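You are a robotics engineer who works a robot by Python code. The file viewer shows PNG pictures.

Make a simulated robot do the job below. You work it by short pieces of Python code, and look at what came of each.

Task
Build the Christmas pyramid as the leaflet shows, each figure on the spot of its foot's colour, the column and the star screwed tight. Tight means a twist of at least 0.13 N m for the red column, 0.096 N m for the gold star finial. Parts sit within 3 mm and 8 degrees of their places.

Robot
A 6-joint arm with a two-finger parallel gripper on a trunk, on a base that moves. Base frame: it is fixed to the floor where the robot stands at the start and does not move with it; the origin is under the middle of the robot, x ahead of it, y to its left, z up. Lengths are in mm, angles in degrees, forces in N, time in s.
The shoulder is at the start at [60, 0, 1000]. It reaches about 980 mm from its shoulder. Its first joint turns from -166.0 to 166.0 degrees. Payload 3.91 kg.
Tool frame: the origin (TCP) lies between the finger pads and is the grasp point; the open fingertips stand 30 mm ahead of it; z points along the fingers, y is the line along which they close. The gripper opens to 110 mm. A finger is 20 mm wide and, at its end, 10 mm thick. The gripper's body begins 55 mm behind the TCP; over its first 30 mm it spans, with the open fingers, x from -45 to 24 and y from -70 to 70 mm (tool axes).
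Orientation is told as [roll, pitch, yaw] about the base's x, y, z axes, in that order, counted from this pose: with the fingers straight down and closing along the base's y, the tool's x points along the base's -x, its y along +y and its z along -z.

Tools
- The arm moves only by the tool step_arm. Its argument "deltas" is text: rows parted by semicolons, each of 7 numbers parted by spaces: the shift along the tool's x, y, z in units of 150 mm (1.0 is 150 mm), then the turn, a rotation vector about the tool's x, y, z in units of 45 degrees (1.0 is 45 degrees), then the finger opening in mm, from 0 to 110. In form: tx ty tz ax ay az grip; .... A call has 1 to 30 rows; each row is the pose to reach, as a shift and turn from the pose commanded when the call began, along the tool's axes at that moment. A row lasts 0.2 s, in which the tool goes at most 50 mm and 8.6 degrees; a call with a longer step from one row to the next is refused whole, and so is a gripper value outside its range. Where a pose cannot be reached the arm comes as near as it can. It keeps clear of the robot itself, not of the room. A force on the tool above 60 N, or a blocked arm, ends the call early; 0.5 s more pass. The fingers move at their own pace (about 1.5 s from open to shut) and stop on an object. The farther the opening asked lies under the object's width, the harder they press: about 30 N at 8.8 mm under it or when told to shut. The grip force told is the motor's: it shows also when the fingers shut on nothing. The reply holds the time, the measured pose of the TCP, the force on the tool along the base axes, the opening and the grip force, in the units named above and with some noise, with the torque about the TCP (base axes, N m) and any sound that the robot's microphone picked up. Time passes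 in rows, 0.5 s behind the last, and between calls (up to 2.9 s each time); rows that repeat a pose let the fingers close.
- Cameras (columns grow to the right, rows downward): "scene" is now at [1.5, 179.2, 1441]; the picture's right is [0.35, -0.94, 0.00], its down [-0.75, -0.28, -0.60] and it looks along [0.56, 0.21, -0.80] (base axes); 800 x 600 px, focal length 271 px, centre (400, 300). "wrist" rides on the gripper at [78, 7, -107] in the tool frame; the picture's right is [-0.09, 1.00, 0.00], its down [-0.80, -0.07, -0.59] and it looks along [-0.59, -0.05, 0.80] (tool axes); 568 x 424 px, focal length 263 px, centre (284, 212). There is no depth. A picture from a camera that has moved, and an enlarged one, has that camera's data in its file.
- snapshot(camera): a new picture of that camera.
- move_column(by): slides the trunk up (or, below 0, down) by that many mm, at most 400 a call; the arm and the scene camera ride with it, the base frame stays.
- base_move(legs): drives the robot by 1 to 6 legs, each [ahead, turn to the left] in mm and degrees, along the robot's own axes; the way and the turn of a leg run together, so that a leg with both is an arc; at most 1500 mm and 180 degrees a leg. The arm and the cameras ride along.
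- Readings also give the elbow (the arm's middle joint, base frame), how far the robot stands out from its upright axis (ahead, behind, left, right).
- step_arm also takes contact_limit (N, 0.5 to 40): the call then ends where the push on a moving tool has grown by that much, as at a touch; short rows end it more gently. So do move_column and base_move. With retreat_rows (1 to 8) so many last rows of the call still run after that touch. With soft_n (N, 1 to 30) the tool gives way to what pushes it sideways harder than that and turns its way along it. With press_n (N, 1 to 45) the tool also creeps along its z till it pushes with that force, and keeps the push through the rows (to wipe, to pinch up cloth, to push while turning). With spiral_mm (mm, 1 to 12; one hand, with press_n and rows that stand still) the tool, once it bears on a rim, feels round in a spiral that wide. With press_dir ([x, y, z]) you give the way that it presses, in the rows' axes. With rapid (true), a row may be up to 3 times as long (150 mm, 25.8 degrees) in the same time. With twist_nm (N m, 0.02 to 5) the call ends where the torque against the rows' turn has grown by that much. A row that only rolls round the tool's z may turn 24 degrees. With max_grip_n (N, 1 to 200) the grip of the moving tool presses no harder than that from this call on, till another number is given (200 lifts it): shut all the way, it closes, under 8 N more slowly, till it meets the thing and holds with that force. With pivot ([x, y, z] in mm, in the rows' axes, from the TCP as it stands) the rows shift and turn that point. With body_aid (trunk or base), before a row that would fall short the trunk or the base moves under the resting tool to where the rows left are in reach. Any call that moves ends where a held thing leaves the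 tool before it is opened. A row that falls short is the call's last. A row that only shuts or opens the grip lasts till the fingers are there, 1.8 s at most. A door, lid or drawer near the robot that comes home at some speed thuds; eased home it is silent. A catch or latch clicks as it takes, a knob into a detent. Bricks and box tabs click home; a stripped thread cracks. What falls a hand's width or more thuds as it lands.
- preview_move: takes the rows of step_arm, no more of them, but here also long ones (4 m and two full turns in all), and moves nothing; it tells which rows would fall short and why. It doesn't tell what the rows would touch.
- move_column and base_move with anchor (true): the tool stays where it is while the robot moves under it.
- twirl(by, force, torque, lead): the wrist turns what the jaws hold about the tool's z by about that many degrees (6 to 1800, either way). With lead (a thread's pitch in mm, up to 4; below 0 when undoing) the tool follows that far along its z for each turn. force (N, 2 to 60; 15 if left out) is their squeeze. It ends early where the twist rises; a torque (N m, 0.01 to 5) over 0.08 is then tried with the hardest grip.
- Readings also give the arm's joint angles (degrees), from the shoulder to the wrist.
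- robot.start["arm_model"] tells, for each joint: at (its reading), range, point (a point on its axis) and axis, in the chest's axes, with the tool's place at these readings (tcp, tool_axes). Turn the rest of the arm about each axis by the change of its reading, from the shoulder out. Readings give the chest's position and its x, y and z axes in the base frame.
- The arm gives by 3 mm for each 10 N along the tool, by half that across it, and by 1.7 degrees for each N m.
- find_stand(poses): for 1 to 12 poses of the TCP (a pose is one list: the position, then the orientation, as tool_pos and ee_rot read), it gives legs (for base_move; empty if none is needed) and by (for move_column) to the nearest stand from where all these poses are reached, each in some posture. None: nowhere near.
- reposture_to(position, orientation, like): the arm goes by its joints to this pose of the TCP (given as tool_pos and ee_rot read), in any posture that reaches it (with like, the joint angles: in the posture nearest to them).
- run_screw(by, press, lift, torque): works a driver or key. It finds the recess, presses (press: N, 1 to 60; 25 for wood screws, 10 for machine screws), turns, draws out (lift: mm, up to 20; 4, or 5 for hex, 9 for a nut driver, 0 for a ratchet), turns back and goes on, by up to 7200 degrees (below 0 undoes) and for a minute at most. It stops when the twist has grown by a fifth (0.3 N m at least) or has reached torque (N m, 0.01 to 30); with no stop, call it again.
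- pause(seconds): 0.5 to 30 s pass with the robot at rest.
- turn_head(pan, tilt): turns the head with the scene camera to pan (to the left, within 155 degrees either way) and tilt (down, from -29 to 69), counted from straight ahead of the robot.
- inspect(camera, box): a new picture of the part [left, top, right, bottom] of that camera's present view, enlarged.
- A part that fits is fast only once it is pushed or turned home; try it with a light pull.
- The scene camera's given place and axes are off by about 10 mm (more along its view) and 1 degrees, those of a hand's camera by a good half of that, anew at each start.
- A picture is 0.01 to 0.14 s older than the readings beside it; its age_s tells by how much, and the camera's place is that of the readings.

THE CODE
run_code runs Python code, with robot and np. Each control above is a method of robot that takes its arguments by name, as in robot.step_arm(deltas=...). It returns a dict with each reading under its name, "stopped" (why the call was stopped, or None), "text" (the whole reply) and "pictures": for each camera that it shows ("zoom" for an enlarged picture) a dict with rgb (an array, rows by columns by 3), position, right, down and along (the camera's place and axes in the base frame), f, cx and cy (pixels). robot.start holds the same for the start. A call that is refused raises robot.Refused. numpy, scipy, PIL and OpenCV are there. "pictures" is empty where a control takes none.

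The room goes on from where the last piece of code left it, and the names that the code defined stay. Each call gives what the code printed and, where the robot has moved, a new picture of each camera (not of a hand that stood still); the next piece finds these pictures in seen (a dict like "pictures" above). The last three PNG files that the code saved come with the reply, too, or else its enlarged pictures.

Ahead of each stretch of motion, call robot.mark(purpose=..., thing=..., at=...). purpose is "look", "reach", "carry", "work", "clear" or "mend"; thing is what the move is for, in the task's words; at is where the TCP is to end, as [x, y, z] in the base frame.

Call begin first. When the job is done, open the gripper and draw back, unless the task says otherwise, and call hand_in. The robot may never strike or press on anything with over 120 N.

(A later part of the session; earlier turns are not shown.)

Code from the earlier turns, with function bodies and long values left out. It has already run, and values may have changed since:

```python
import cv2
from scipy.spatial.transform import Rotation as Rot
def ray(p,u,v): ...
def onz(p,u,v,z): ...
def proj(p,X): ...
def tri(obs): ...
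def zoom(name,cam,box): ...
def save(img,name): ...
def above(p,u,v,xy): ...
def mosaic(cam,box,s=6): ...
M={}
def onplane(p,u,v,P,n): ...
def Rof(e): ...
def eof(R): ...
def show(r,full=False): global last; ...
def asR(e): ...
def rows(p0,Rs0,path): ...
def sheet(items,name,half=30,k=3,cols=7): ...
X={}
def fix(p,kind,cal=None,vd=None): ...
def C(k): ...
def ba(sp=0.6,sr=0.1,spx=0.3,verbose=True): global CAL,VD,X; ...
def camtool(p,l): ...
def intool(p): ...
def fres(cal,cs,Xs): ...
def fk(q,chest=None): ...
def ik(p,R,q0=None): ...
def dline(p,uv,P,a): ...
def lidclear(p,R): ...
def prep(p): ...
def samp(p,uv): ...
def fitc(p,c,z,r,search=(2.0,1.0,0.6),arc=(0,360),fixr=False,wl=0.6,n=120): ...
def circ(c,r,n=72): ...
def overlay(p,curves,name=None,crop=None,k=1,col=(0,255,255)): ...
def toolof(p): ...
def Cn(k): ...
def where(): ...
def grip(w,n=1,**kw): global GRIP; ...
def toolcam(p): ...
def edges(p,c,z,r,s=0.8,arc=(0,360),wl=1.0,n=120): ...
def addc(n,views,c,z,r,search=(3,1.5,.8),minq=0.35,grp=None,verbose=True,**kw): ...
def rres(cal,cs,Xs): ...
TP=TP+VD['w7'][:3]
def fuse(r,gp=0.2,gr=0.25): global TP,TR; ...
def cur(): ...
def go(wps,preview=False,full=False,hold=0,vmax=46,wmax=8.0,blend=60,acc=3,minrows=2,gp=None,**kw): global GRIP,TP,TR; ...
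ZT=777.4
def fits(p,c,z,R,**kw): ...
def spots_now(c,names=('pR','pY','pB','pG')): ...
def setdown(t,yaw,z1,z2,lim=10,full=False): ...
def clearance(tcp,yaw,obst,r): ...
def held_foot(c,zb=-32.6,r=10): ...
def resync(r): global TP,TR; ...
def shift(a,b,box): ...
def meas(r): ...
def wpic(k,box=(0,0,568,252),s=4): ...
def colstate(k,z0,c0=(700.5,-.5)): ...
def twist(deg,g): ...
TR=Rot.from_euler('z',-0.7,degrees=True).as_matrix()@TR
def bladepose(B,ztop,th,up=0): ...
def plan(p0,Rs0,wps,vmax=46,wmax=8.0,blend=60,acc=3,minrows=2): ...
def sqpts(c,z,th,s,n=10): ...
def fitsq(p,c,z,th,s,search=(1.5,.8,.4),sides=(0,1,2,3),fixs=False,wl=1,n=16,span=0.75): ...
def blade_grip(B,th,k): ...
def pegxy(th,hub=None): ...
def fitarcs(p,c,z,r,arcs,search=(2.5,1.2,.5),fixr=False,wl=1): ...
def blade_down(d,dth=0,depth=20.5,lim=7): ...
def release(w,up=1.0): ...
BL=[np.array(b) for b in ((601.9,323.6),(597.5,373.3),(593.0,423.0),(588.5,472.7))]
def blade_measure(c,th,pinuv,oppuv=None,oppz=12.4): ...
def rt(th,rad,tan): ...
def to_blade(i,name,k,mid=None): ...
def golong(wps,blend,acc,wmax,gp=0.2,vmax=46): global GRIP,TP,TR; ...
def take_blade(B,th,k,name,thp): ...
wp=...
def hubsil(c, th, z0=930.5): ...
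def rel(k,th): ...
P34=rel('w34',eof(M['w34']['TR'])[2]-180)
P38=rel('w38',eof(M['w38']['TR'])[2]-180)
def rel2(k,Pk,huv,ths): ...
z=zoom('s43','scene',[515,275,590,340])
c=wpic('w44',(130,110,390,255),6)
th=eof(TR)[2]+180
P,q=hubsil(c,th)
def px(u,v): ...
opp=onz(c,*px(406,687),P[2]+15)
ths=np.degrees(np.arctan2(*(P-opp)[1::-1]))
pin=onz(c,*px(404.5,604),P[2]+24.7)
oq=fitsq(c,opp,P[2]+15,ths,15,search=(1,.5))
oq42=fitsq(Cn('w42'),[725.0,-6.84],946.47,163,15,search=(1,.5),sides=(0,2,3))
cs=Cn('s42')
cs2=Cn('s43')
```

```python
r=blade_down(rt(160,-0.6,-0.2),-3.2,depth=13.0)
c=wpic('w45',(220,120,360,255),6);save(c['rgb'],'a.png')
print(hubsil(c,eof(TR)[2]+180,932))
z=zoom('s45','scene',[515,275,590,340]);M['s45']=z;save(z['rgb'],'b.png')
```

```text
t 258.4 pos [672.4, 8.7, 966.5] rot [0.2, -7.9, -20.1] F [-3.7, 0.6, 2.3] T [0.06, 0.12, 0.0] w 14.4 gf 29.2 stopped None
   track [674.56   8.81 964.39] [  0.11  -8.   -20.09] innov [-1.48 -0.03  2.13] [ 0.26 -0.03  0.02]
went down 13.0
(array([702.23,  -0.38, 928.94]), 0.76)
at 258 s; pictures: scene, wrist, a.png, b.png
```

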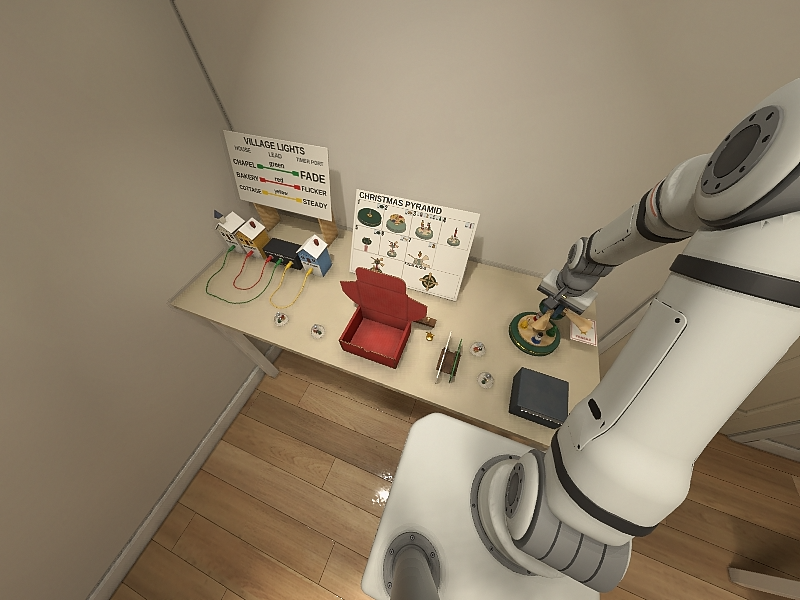

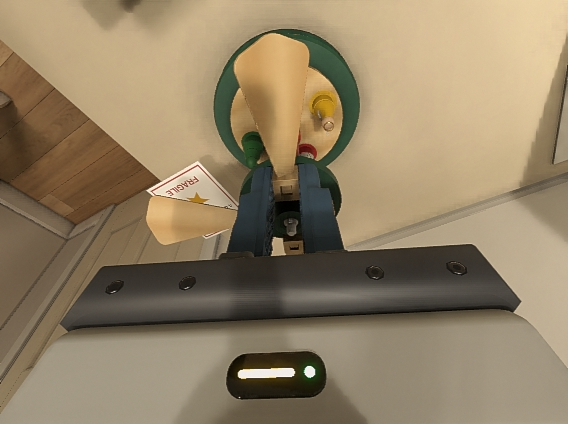

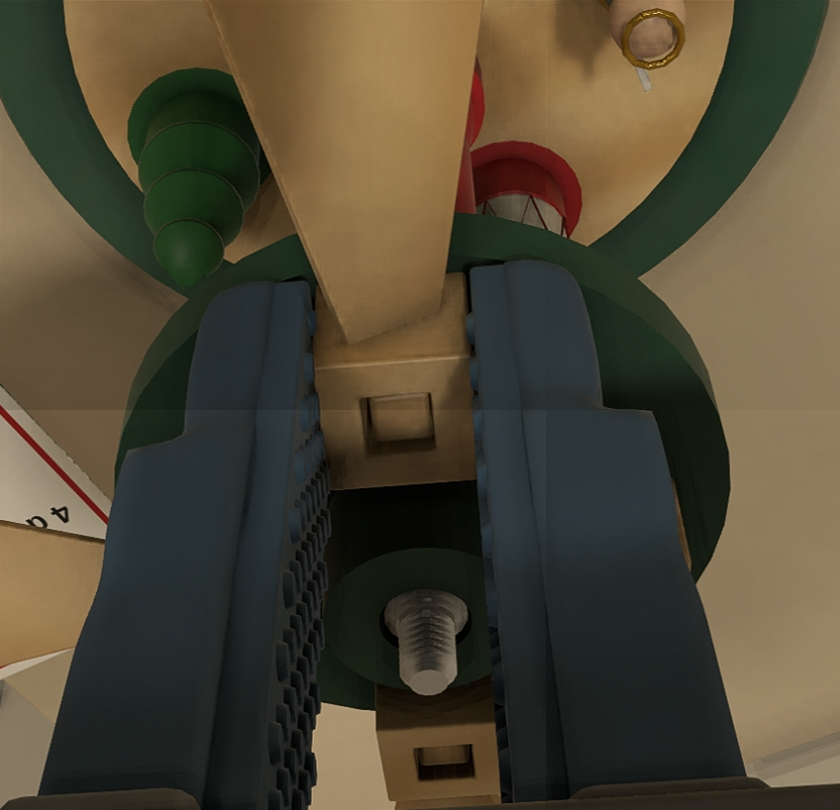

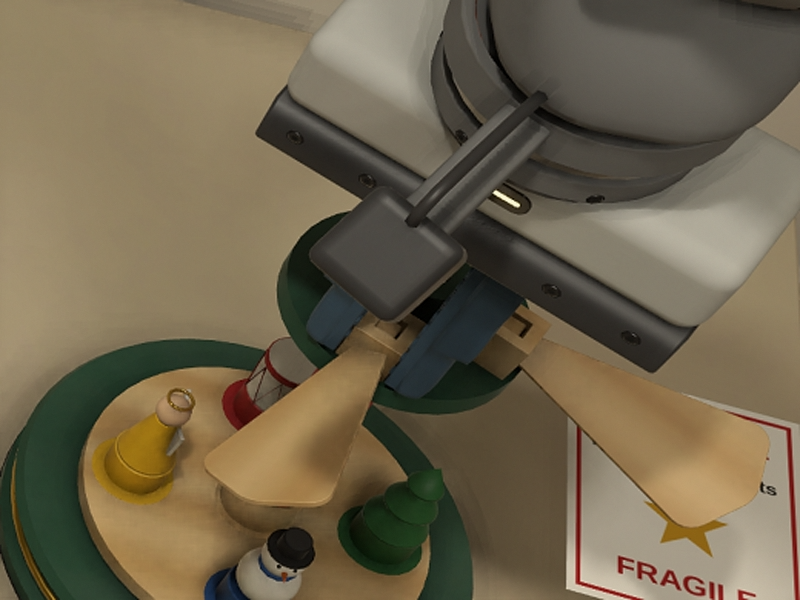

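```python
robot.mark(purpose='clear',thing='third blade',at=list(TP+[0,0,45]))
r=go([(TP+[-0.7,0.1,0.8],TR,24)],acc=1,minrows=1,hold=2)
BL[3]=np.array([589.8,472.6])
o,hq=to_blade(3,'fourth blade','w46',mid=[([645,225,1030],Rof([0,-8,85]),28)])
```

```text
t 259.1 pos [672.6, 8.7, 966.2] rot [0.2, -7.9, -20.2] F [-0.1, 0.2, 0.7] T [0.01, 0.01, 0.0] w 24.2 gf 0.1 stopped None
   track [673.86   8.91 965.19] [  0.16  -7.97 -20.1 ] innov [-0.59 -0.1   1.04] [ 0.19  0.04 -0.02]
33 rows
t 262.7 pos [639.9, 247.4, 1031.4] rot [0.0, -7.9, 94.9] F [0.2, 0.4, -0.1] T [-0.04, 0.02, 0.0] w 27.6 gf 0.0 stopped None
t 266.6 pos [593.4, 473.9, 849.1] rot [0.2, -8.0, -175.5] F [-0.8, -0.5, 0.7] T [0.0, -0.01, -0.02] w 30.5 gf 0.0 stopped None
   track [593.32 473.05 849.05] [   0.06   -7.98 -175.46] innov [ 0.96  0.95 -1.06] [-0.25 -0.1   0.19]
(array([588.85, 471.9 , 804.4 ]), np.float64(4.73), np.float64(15.22), 1.0) (array([589.06, 471.95, 804.4 ]), np.float64(4.72), np.float64(7.04), 0.94)
at 267 s; pictures: scene, wrist, a.png, b.png
```

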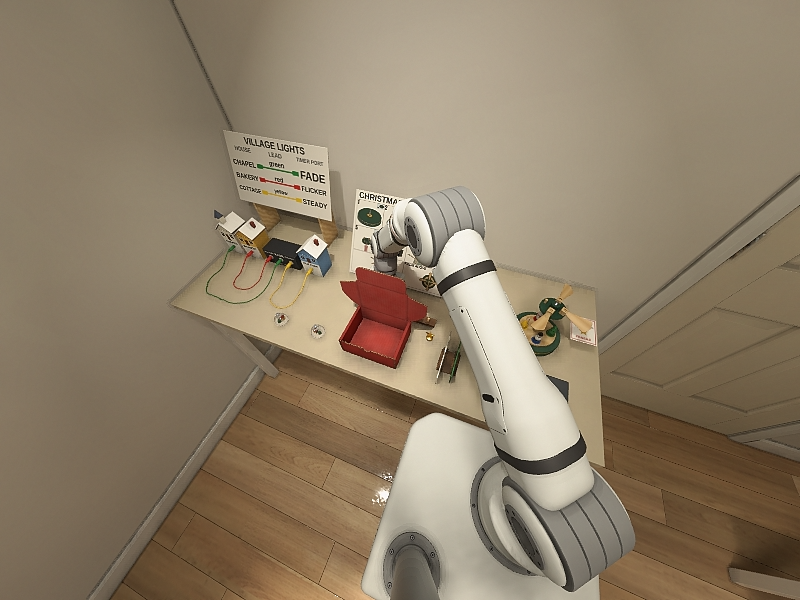

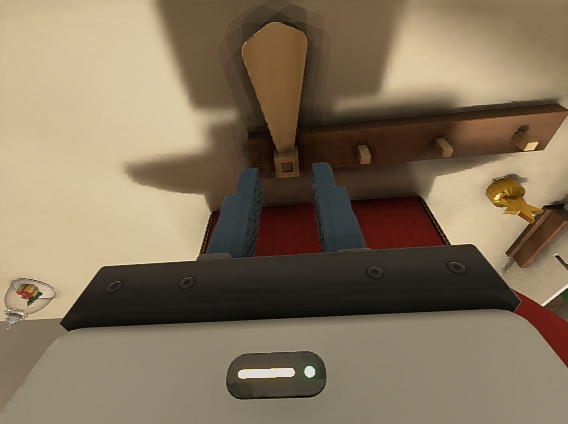

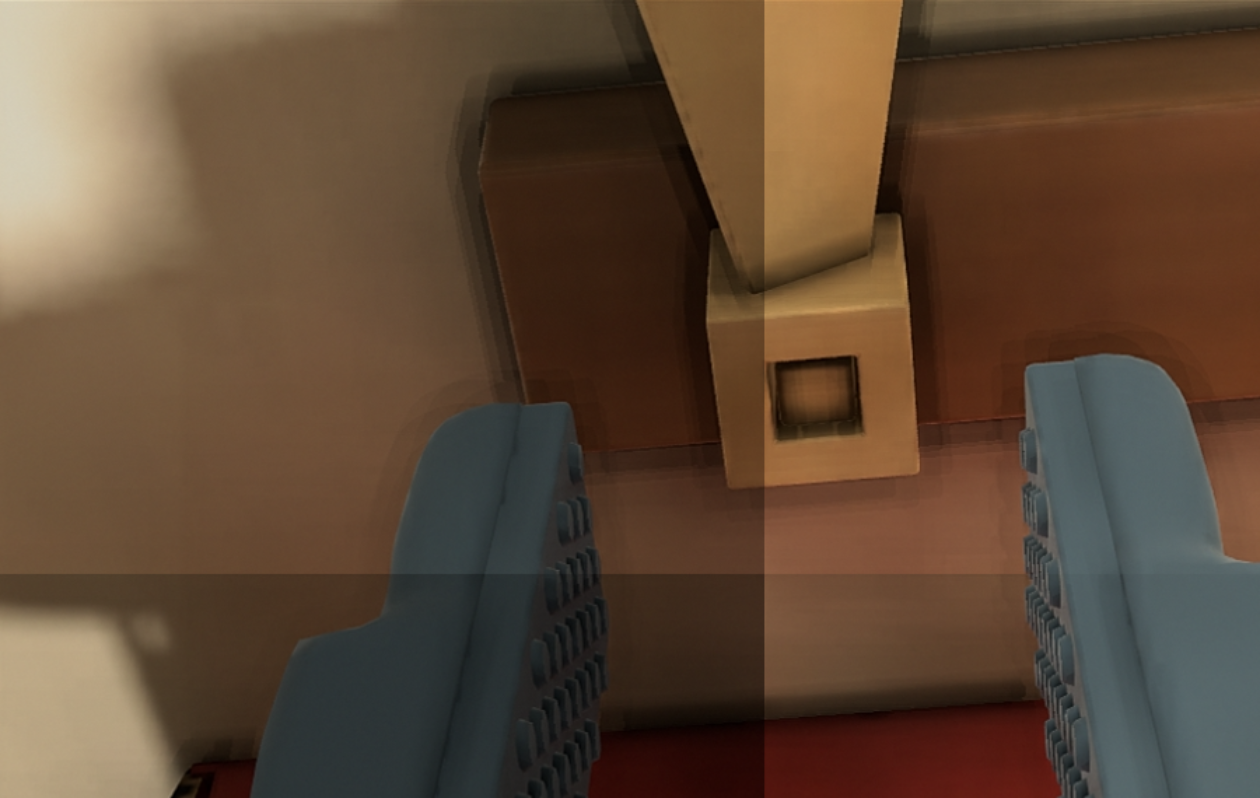

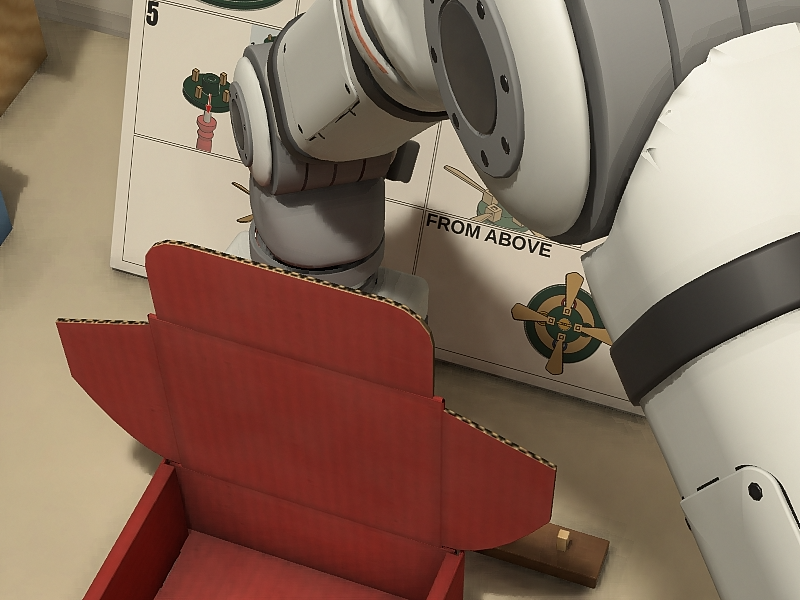

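```python
z=zoom('s47','scene',[515,275,590,340]);M['s47']=z;save(z['rgb'],'c.png')
p2,R2=take_blade(np.array([589.4,471.9]),4.7,'w47','fourth blade',71.5)
wp=[(TP+[0,0,30],TR),([TP[0]+5,TP[1],1028],Rof([0,-8,180])),([632,320,1040],Rof([0,-8,85])),([672,172,1035],Rof([0,-8,-10])),([p2[0],p2[1],1020],R2),(p2,R2)]
print(len(plan(TP,TR,wp,46,8.45,[5,50,70,70,18],(5,5))))
r=golong(wp,blend=[5,50,70,70,18],acc=(5,5),wmax=8.45)
c=wpic('w48',(190,110,390,255),6);save(c['rgb'],'a.png')
z=zoom('s48','scene',[515,275,590,340]);M['s48']=z;save(z['rgb'],'b.png')
```

```text
t 268.0 pos [594.9, 472.6, 823.4] rot [-0.2, -8.1, -175.5] F [-0.5, 0.3, 0.3] T [-0.01, 0.01, -0.03] w 28.3 gf 0.2 stopped None
   track [592.73 472.17 823.27] [   0.     -8.03 -175.33] innov [ 2.04  0.37 -0.3 ] [-0.01  0.11 -0.13]
block now (array([588.48, 472.9 , 804.4 ]), np.float64(5.12), np.float64(15.18), 0.84) offset [-0.92  1.  ]
Traceback (most recent call last):
  File "code98", line 3, in <module>
    p2,R2=take_blade(np.array([589.4,471.9]),4.7,'w47','fourth blade',71.5)
          ~~~~~~~~~~^^^^^^^^^^^^^^^^^^^^^^^^^^^^^^^^^^^^^^^^^^^^^^^^^^^^^^^
  File "code91", line 8, in take_blade
    assert abs(o[0][1]-B[1])<1.0
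           ^^^^^^^^^^^^^^^^^^^^^
AssertionError
at 268 s; pictures: scene, wrist, c.png
```

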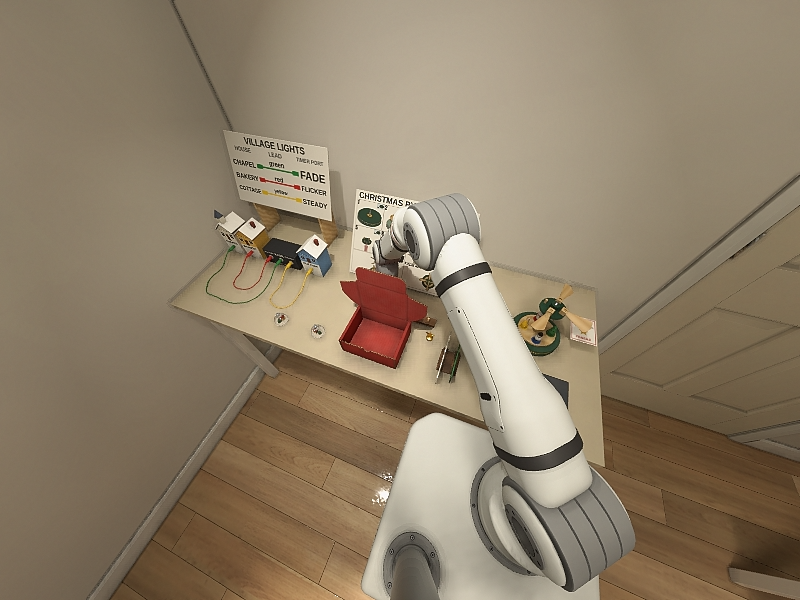

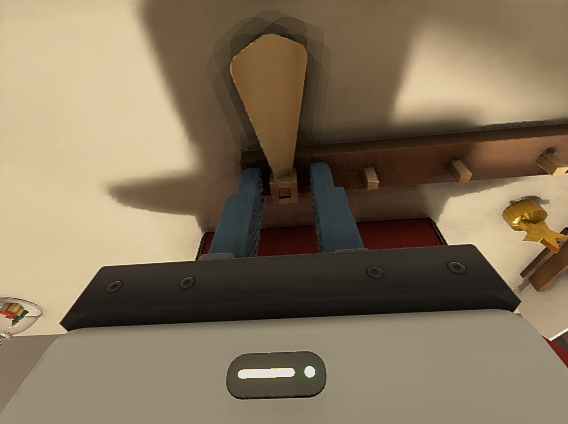

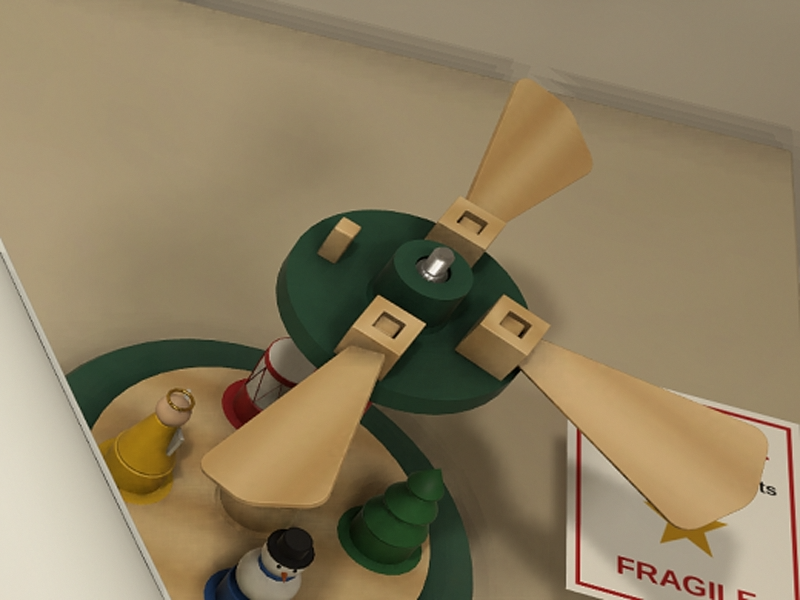

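```python
cs=Cn('s47');hs=[onz(cs,*uv,946.25) for uv in ((472,222),(515,323),(388,324))];cen=(hs[0]+hs[2])/2
print([round(np.degrees(np.arctan2(*(h-cen)[1::-1])),1) for h in hs],np.degrees(np.arctan2(*(onz(cs,347,225,943.65)-cen)[1::-1])))
r=go([(TP+[-0.9,0.8,0.7],TR,21)],acc=1,minrows=1)
r=grip(3)
zg=TP[2]
c=wpic('w47',(240,140,334,210),6);print(fitsq(c,[588.5,472.9],804.4,4.9,7.03,search=(1.3,.7,.4)))
p2,R2=bladepose(pegxy(71),944.5,71,20.5)
robot.mark(purpose='carry',thing='fourth blade',at=list(p2-[0,0,20]))
wp=[(TP+[0,0,30],TR),([TP[0]+5,TP[1],1028],Rof([0,-8,180])),([632,320,1040],Rof([0,-8,85])),([672,172,1035],Rof([0,-8,-10])),([p2[0],p2[1],1020],R2),(p2,R2)]
print(len(plan(TP,TR,wp,46,8.45,[5,50,70,70,18],(5,5))))
r=golong(wp,blend=[5,50,70,70,18],acc=(5,5),wmax=8.45)
c=wpic('w48',(190,110,390,255),6);save(c['rgb'],'a.png')
z=zoom('s48','scene',[515,275,590,340]);M['s48']=z;save(z['rgb'],'b.png')
```

```text
[np.float64(-19.8), np.float64(-109.7), np.float64(160.2)] 66.94368697396926
t 268.5 pos [592.4, 472.5, 824.3] rot [-0.2, -8.1, -175.5] F [0.1, -0.3, 0.1] T [0.03, 0.02, -0.04] w 21.3 gf 0.0 stopped None
   track [591.83 472.97 823.97] [  -0.02   -8.09 -175.35] innov [ 0.96 -0.05  0.27] [ 0.08  0.24 -0.1 ]
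t 269.1 pos [592.8, 472.0, 824.3] rot [-0.2, -8.1, -175.5] F [-1.0, -0.7, 0.3] T [-0.06, 0.02, -0.04] w 14.6 gf 29.9 stopped None
(array([589.37, 472.83, 804.4 ]), np.float64(4.43), np.float64(6.93), 0.78)
44
t 273.9 pos [646.5, 263.5, 1038.3] rot [0.2, -8.2, 48.1] F [0.3, 0.3, 0.5] T [0.01, -0.01, 0.0] w 14.6 gf 29.7 stopped None
t 278.6 pos [709.3, 26.9, 983.9] rot [0.1, -8.0, -109.2] F [-0.6, -0.4, -0.3] T [-0.04, -0.02, -0.01] w 14.6 gf 30.4 stopped None
   track [709.57  27.17 983.86] [  -0.01   -8.01 -109.02] innov [ 0.07 -0.04 -0.05] [-0.02  0.06 -0.09]
at 279 s; pictures: scene, wrist, a.png, b.png
```

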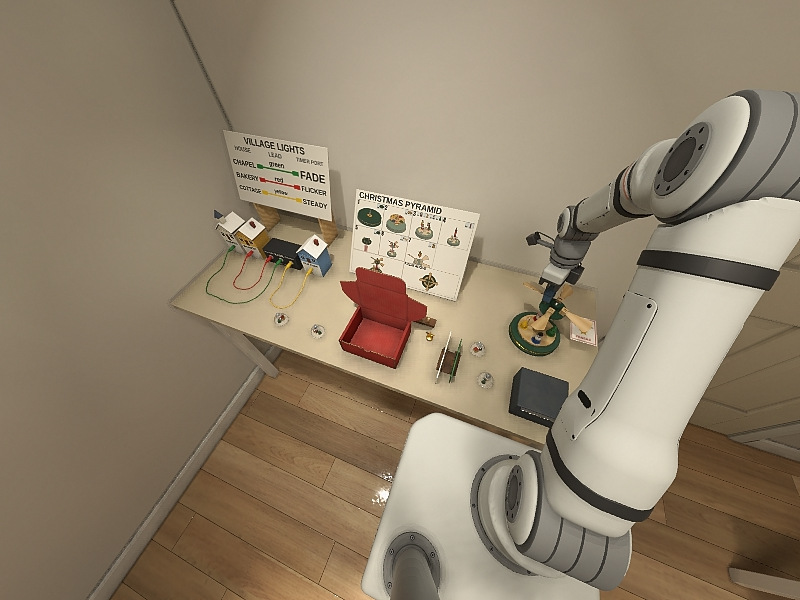

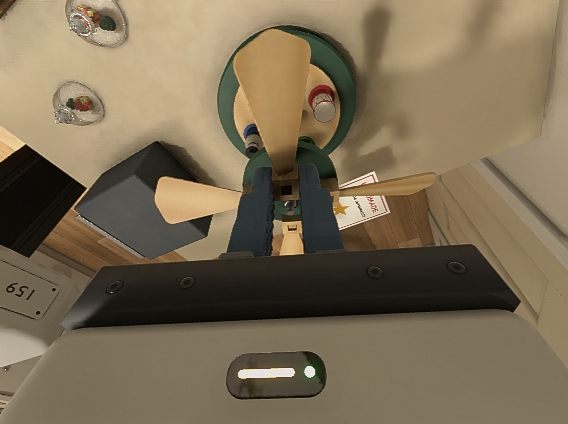

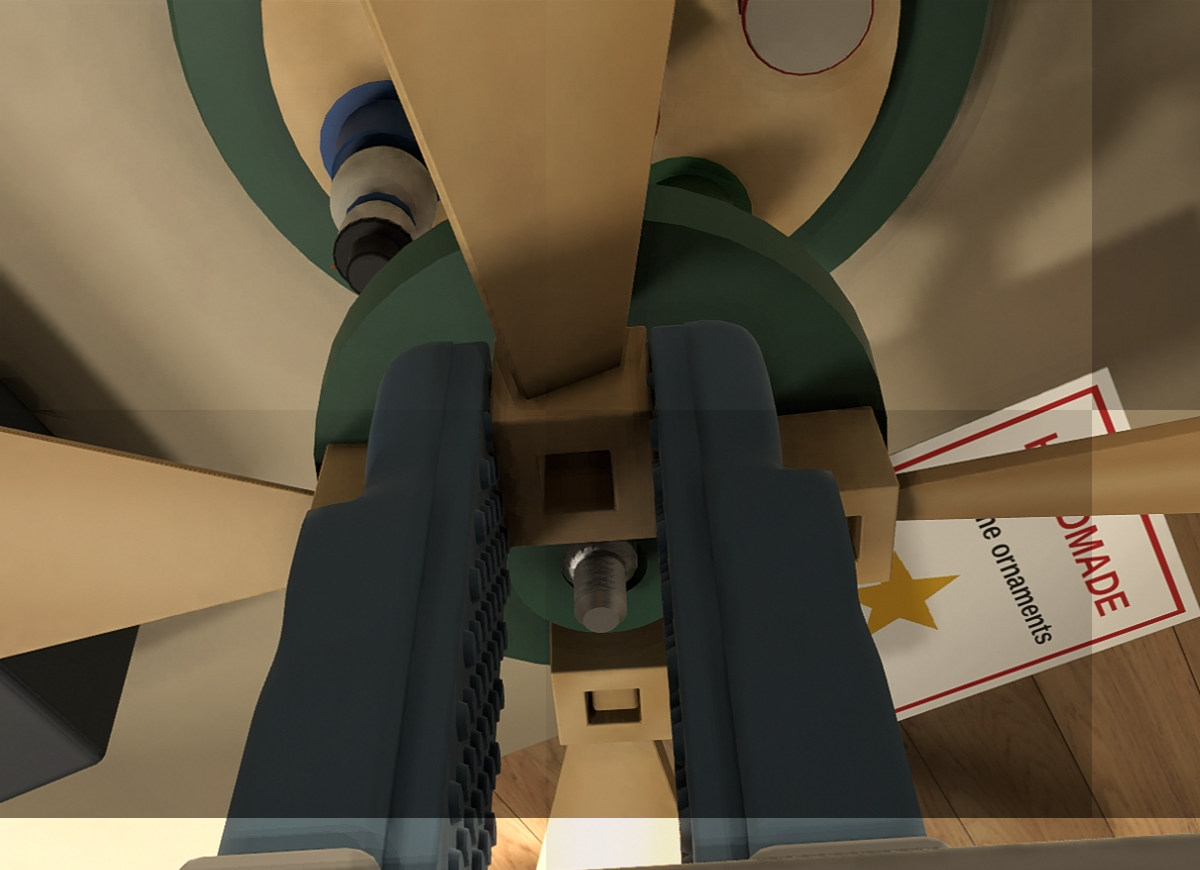

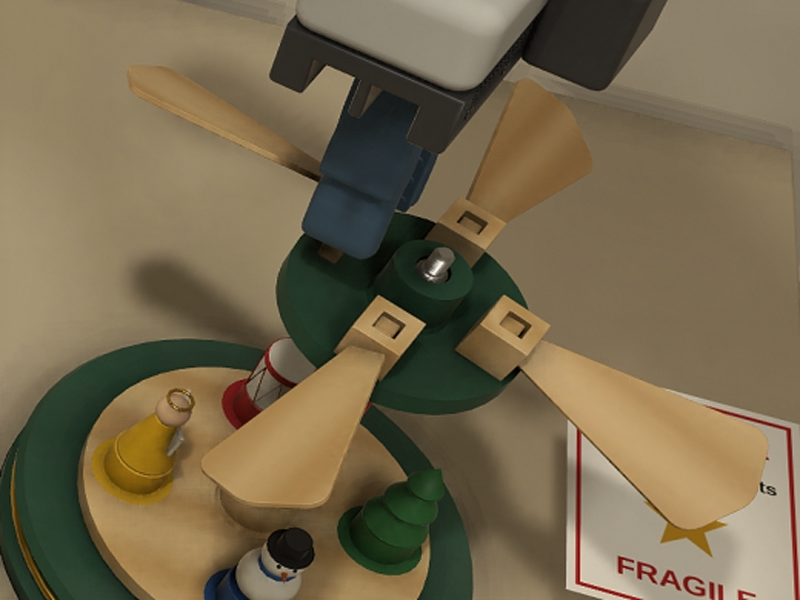

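```python
def rel3(k,huv,ouv):
    c=Cn(k);T0=M[k]['TP'];th=eof(M[k]['TR'])[2]+180;P,q=hubsil(c,th)
    oq=fitsq(c,onz(c,*ouv,P[2]+15),P[2]+15,th,7.03,search=(1.2,.6,.4));ths=np.degrees(np.arctan2(*(P-oq[0])[1::-1]))
    zt_=T0[2]-(823.27-804.4)-1.12;h=onz(c,*huv,zt_)
    u=np.array([np.cos(np.radians(ths)),np.sin(np.radians(ths))]);v=np.array([-u[1],u[0]]);d=P[:2]+25*u-h[:2]
    print(k,'plate',P,q,'opp',oq,np.hypot(*(oq[0]-P)[:2]).round(2),'ths',round(ths,2),'depth',round(zt_-P[2],2),'radial',round(d@u,2),'tang',round(d@v,2))
    return ths,d@u,d@v,zt_-P[2]
ths,ra,ta,dep=rel3('w48',(578,481.5),(613,706))
assert abs(ra)<3 and abs(ta)<3
R=Rot.from_euler('z',ths-(eof(TR)[2]+180),degrees=True).as_matrix()@TR
r=go([(TP+np.r_[rt(ths,ra-0.1,ta-0.1),-(dep-30.2)],R)],vmax=1.5,acc=1)
c=wpic('w49',(190,110,390,255),6);save(c['rgb'],'a.png')
```

```text
w48 plate [701.03  -0.82 929.98] 0.75 opp (array([691.93, -25.25, 944.98]), np.float64(70.03), np.float64(6.83), 0.75) 26.07 ths 69.58 depth 33.89 radial -1.48 tang -1.6
t 279.5 pos [709.1, 25.7, 980.5] rot [0.1, -8.0, -110.5] F [0.0, 0.5, 0.5] T [0.01, -0.04, 0.01] w 14.6 gf 30.2 stopped None
   track [710.61  25.1  980.17] [  -0.01   -8.01 -110.4 ] innov [-0.93  0.65  0.56] [-0.   -0.03  0.07]
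at 279 s; pictures: scene, wrist, a.png
```

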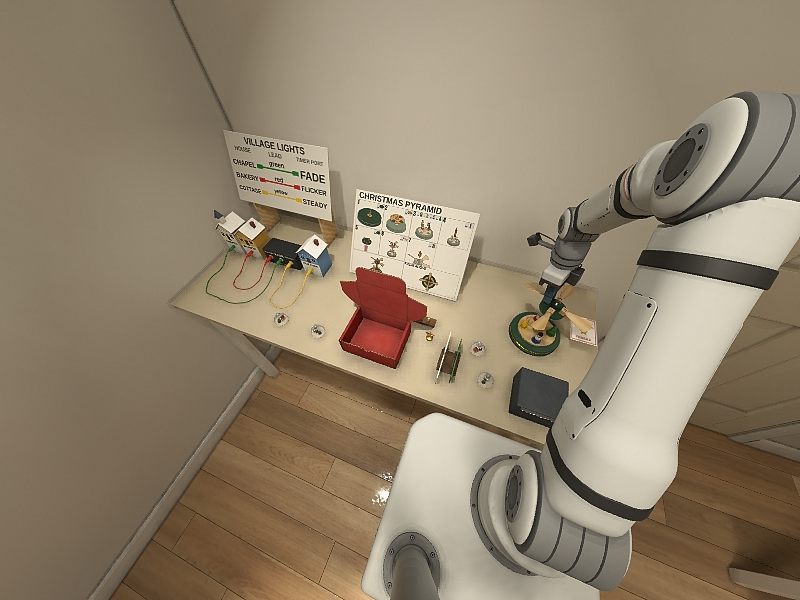

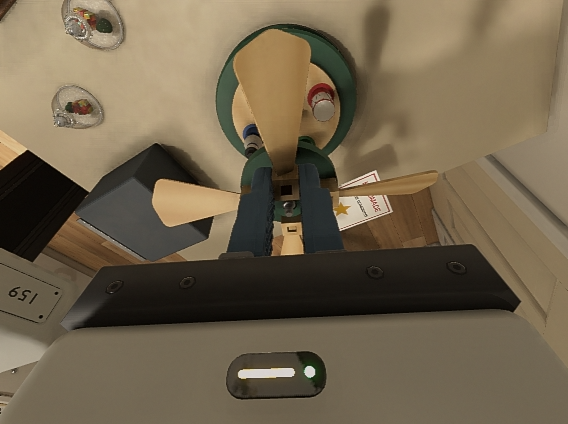

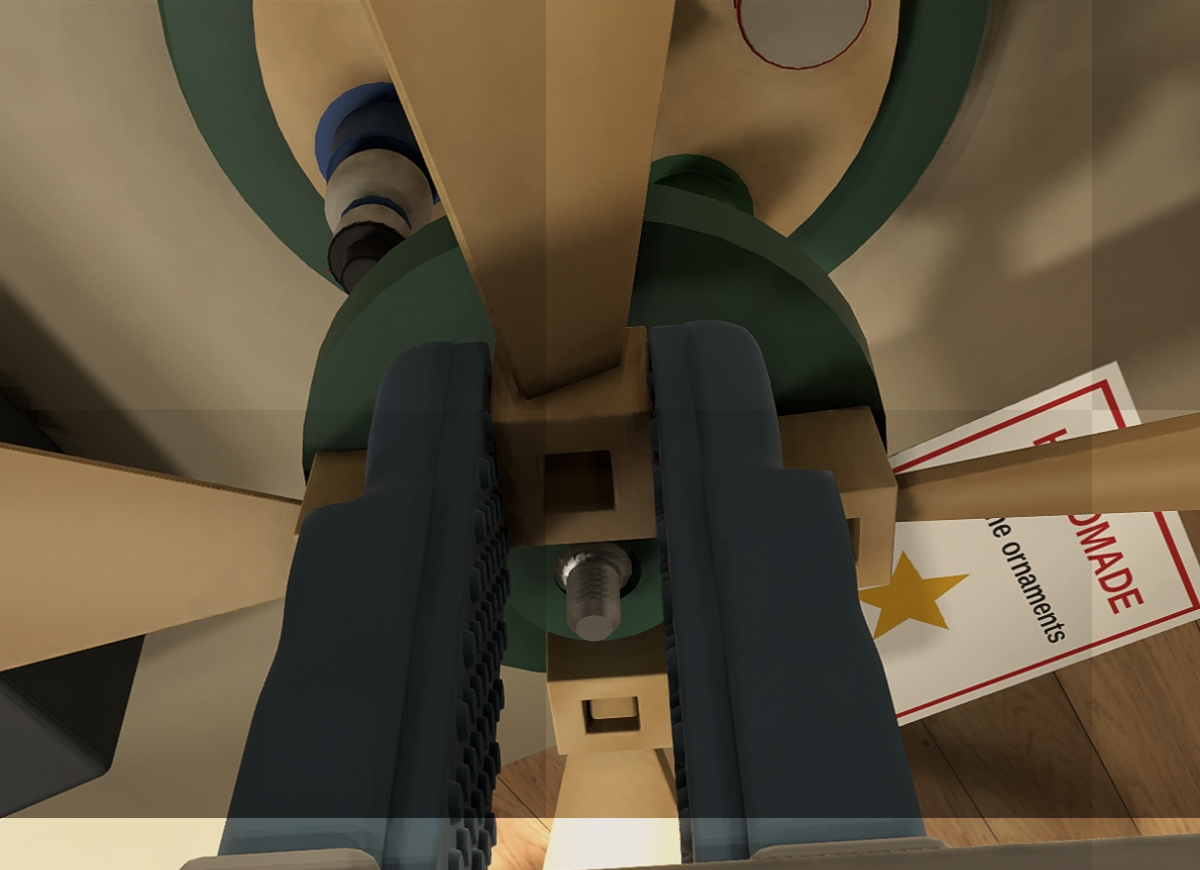

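```python
ths,ra,ta,dep=rel3('w49',(578,481.5),(611,714))
assert abs(ra)<1.5 and abs(ta)<1.5
r=blade_down(rt(ths,ra,ta-0.05),0,depth=dep-15+2.2)
c=wpic('w50',(220,120,360,255),6);save(c['rgb'],'a.png')
print(hubsil(c,eof(TR)[2]+180,930))
z=zoom('s50','scene',[515,270,595,345]);M['s50']=z;save(z['rgb'],'b.png')
```

```text
w49 plate [701.75   0.11 931.16] 0.72 opp (array([692.96, -23.23, 946.16]), np.float64(70.13), np.float64(6.73), 0.75) 24.95 ths 69.37 depth 29.02 radial 1.23 tang -0.4
t 281.0 pos [711.4, 26.7, 964.7] rot [0.1, -8.0, -110.4] F [-1.5, -0.2, 0.7] T [0.01, 0.02, 0.01] w 14.6 gf 30.2 stopped None
   track [711.47  26.09 963.95] [  -0.02   -8.01 -110.37] innov [0.25 0.46 0.14] [0.02 0.03 0.1 ]
went down 16.220348223732344
(array([701.09,   0.71, 930.1 ]), 0.9)
at 281 s; pictures: scene, wrist, a.png, b.png
```

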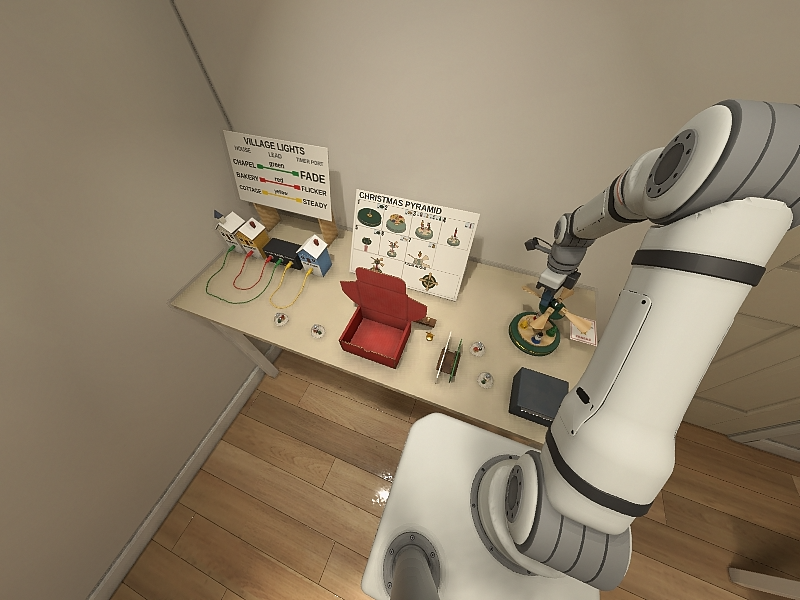

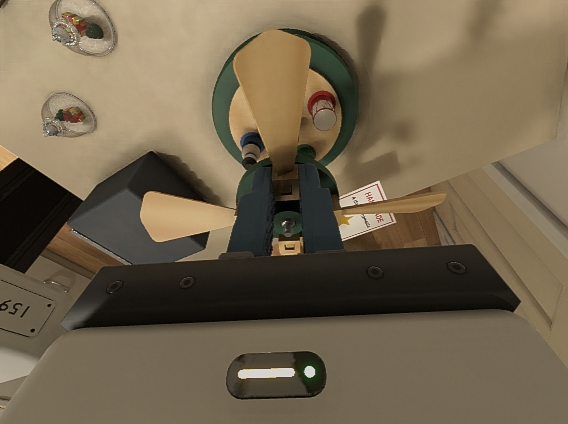

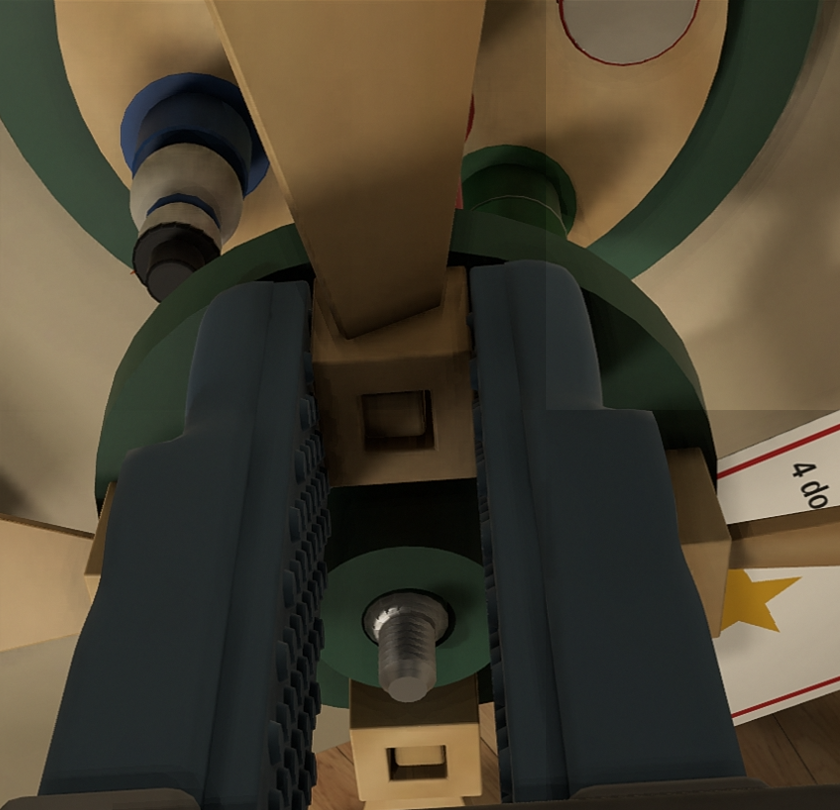

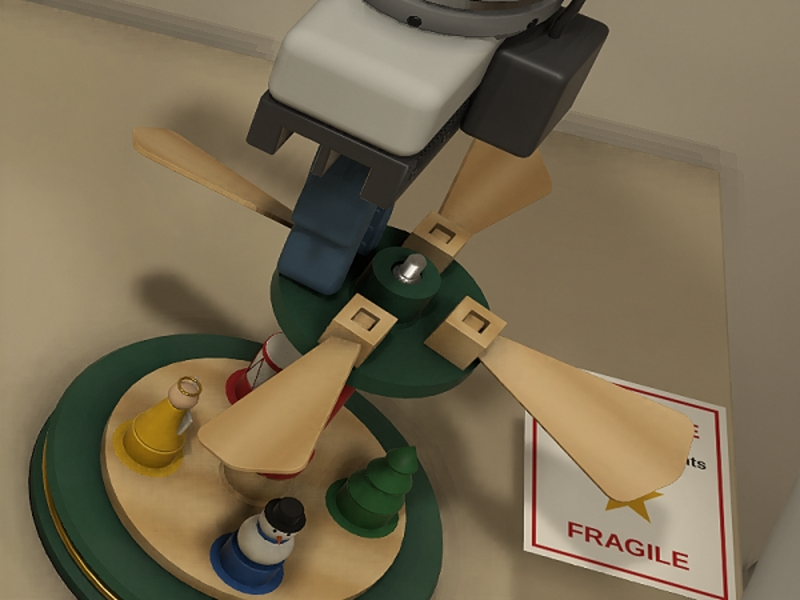

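```python
a=M['w36s']['rgb'];b=M['w40s']['rgb']
im=np.zeros((1020,1640,3),np.uint8)
im[:1020,:900]=cv2.resize(a[:,:450],None,fx=2,fy=2,interpolation=cv2.INTER_CUBIC)
im[:960,900:]=cv2.resize(b[:,70:440],None,fx=2,fy=2,interpolation=cv2.INTER_CUBIC)
save(im,'a.png')
z=zoom('s51','scene',[405,305,465,350]);M['s51']=z;save(z['rgb'],'b.png')
```

```text
at 281 s; pictures: a.png, b.png
```

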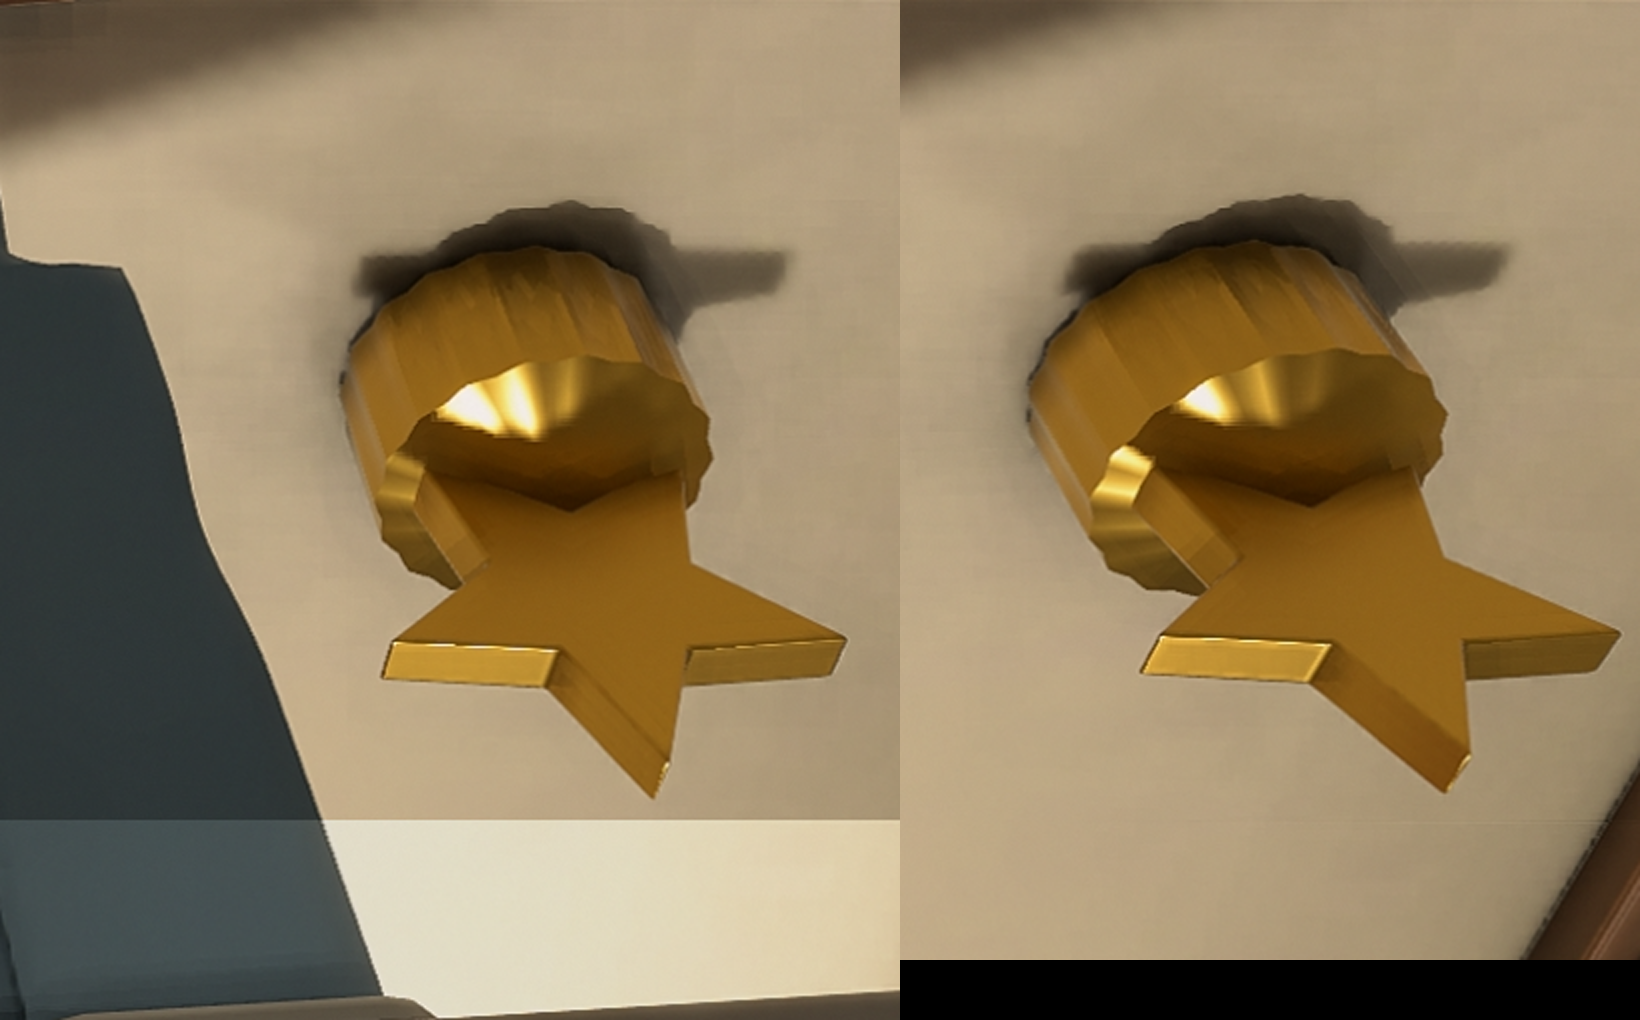

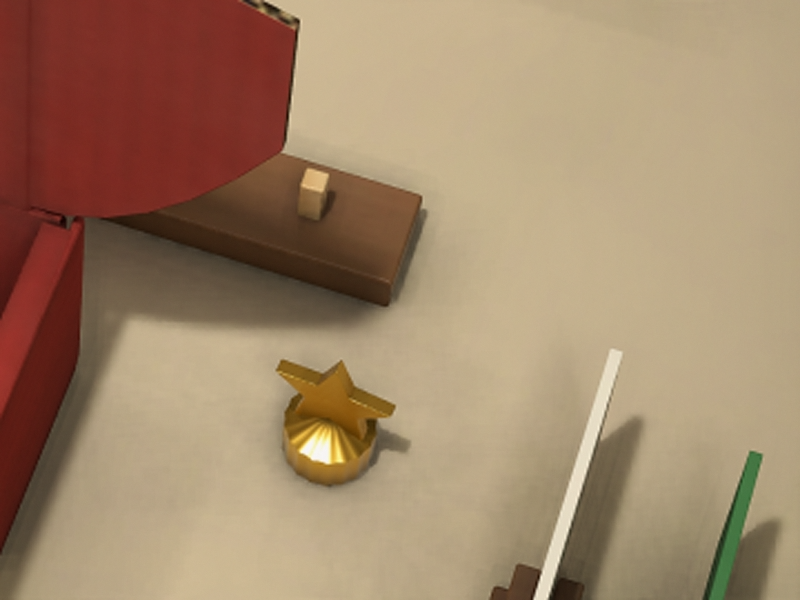

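```python
ca,cb,cs=Cn('w36s'),Cn('w40s'),Cn('s51')
A=lambda u,v:(ca,u/2,v/2);B_=lambda u,v:(cb,70+(u-900)/2,v/2)
L_=tri([A(388,659),B_(1150,655),(cs,279,366)]);R_=tri([A(839,656),B_(1610,652),(cs,393,411)]);T_=tri([A(662,780),B_(1457,774),(cs,341,363)])
print(L_,R_,T_);d=L_[0]-R_[0];print('span',np.linalg.norm(d),'dir',np.degrees(np.arctan2(d[1],d[0])),'mid',(L_[0]+R_[0])/2)
for cc in (ca,cb):
    f=fitc(cc,[549,294.5],ZT,11.3,arc=(-35,100),search=(3,1.5,.7),wl=0.1);print('foot',f)
    print('thick',np.linalg.norm(onz(cc,*(A(392,641)[1:] if cc is ca else B_(1160,635)[1:]),L_[0][2])-onz(cc,*(A(383,678)[1:] if cc is ca else B_(1141,673)[1:]),L_[0][2])))
for zz in (788,789,790,791):print(zz,onz(ca,378/2,497/2,zz),onz(ca,712/2,440/2,zz),onz(ca,575/2,357/2,zz))
n_=np.array([.996,.087,0]);P0=np.array([546.3,313.5,0])
print('flap',[onplane(cs,*uv,P0,n_) for uv in ((299,24),(285,150),(230,184),(170,207),(100,217))])
print('white',X['wc'],X['gc'])
```

```text
(array([548.8 , 310.87, 805.28]), [0.59, 1.31, 1.64]) (array([548.73, 282.05, 805.36]), [0.61, 1.25, 1.66]) (array([549.3 , 296.63, 816.14]), [0.7, 1.6, 2.05])
span 28.82076230556887 dir 89.85580441601691 mid [548.77 296.46 805.32]
foot (array([548.73, 297.  , 777.4 ]), np.float64(10.302639323661715), 0.8833333333333333)
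thick 3.4144170139867005
foot (array([549.32, 298.24, 777.4 ]), np.float64(10.479010760904384), 0.8916666666666667)
thick 3.3684701612979735
788 [545.98 307.23 788.  ] [550.95 285.87 788.  ] [558.42 296.97 788.  ]
789 [546.92 307.66 789.  ] [551.86 286.43 789.  ] [559.28 297.47 789.  ]
790 [547.86 308.09 790.  ] [552.78 287.   790.  ] [560.14 297.96 790.  ]
791 [548.81 308.52 791.  ] [553.69 287.57 791.  ] [561.01 298.46 791.  ]
flap [array([546.34, 313.07, 948.33]), array([546.34, 313.  , 901.21]), array([545.36, 324.32, 881.56]), array([544.2 , 337.51, 864.87]), array([542.78, 353.76, 851.72])]
white [572.72 237.14 829.54] [561.34 200.51 828.69]
at 281 s; pictures: none, as the robot has not moved
```

```python
LS=24
def starpose(S,zb,yaw,back=0,off=2.0):
    R=Rof([0,-LS,yaw]);xh=Rof([0,0,yaw])[:,0]
    G=np.r_[S[:2],zb+18.8]+xh*off
    return G-(30+back)*R[:,2],R
STAR=np.array([548.9,296.3])
pg,Rg=starpose(STAR,ZT,90);ph,_=starpose(STAR,ZT,90,36);pa,_=starpose(STAR,ZT,90,150)
print(pg,ik(pg,Rg,[-30,50,0,110,30,30,-80]).round(1))
for y,zz in ((313,948),(313,901),(324.3,881.6),(337.5,865)):
    d=Rg.T@(np.array([546.3,y,zz])-pg);print('flap point in tool frame',d)
pp,Rp=starpose([700.5,0],950,90);print(pp,ik(pp,Rp,[15,30,0,110,35,40,-115]).round(1))
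wp=[([TP[0],TP[1],1022],TR,24),([640,110,1030],Rof([0,-12,-10]),24),(pa+[8,-6,25],Rof([0,-23,86]),24),(ph,Rg,24)]
pth=plan(TP,TR,wp,46,8.45,[22,60,45],(3,5));print(len(pth));print(np.array([np.r_[a,eof(b)] for a,b,g in pth]))
print(robot.preview_move(deltas=rows(TP,TR,pth[::2]+[pth[-1],(pg,Rg,24)]))['text'])
```

```text
[548.9  282.1  823.61] [ -24.2   45.4   -0.   127.9  104.3   21.5 -163.9]
flap point in tool frame [ -78.83    2.6  -101.07]
flap point in tool frame [-59.71   2.6  -58.13]
flap point in tool frame [-62.14   2.6  -35.81]
flap point in tool frame [-67.45   2.6  -15.28]
[700.5  -14.2  996.21] [  17.    31.1   -0.   109.    31.4   49.8 -124.7]
31
[[ 711.47   26.09  979.24   -0.02   -8.01 -110.37]
 [ 710.59   27.13 1009.69   -0.02   -8.01 -110.37]
 [ 705.04   33.64 1020.36    0.21   -8.22 -103.52]
 [ 700.37   39.12 1022.94    0.46   -8.52  -95.14]
 [ 694.57   45.93 1023.89    0.66   -8.84  -86.75]
 [ 688.58   52.97 1024.56    0.81   -9.2   -78.36]
 [ 682.58   60.01 1025.23    0.9    -9.57  -69.95]
 [ 676.58   67.05 1025.91    0.94   -9.94  -61.54]
 [ 670.59   74.11 1026.46    0.92  -10.33  -53.12]
 [ 664.6    81.2  1026.69    0.85  -10.7   -44.69]
 [ 658.61   88.33 1026.6     0.72  -11.06  -36.24]
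 [ 652.64   95.5  1026.19    0.54  -11.4   -27.79]
 [ 646.66  102.71 1025.46    0.3   -11.7   -19.32]
 [ 640.7   109.95 1024.41    0.03  -11.98  -10.85]
 [ 633.53  118.71 1022.72    0.7   -12.7    -2.63]
 [ 626.25  127.69 1020.51    1.36  -13.57    5.58]
 [ 618.97  136.73 1017.83    1.89  -14.52   13.81]
 [ 611.69  145.83 1014.66    2.27  -15.54   22.07]
 [ 604.43  154.98 1011.01    2.5   -16.59   30.36]
 [ 597.17  164.16 1007.14    2.57  -17.67   38.7 ]
 [ 589.91  173.34 1003.26    2.47  -18.75   47.09]
 [ 582.66  182.52  999.38    2.21  -19.81   55.53]
 [ 575.94  191.32  994.88    1.78  -20.81   64.04]
 [ 570.12  199.5   989.36    1.19  -21.74   72.61]
 [ 565.2   207.06  982.8     0.46  -22.59   81.24]
 [ 557.02  222.69  962.77    0.01  -23.16   86.66]
 [ 552.9   241.25  921.13    0.01  -23.5    87.99]
 [ 551.02  253.56  890.75    0.01  -23.73   88.94]
 [ 549.8   261.56  871.03    0.    -23.89   89.55]
 [ 549.14  265.92  860.29    0.    -23.97   89.88]
 [ 548.9   267.46  856.49    0.    -24.     90.  ]]
every row is in reach
at 281 s; pictures: scene, wrist
```

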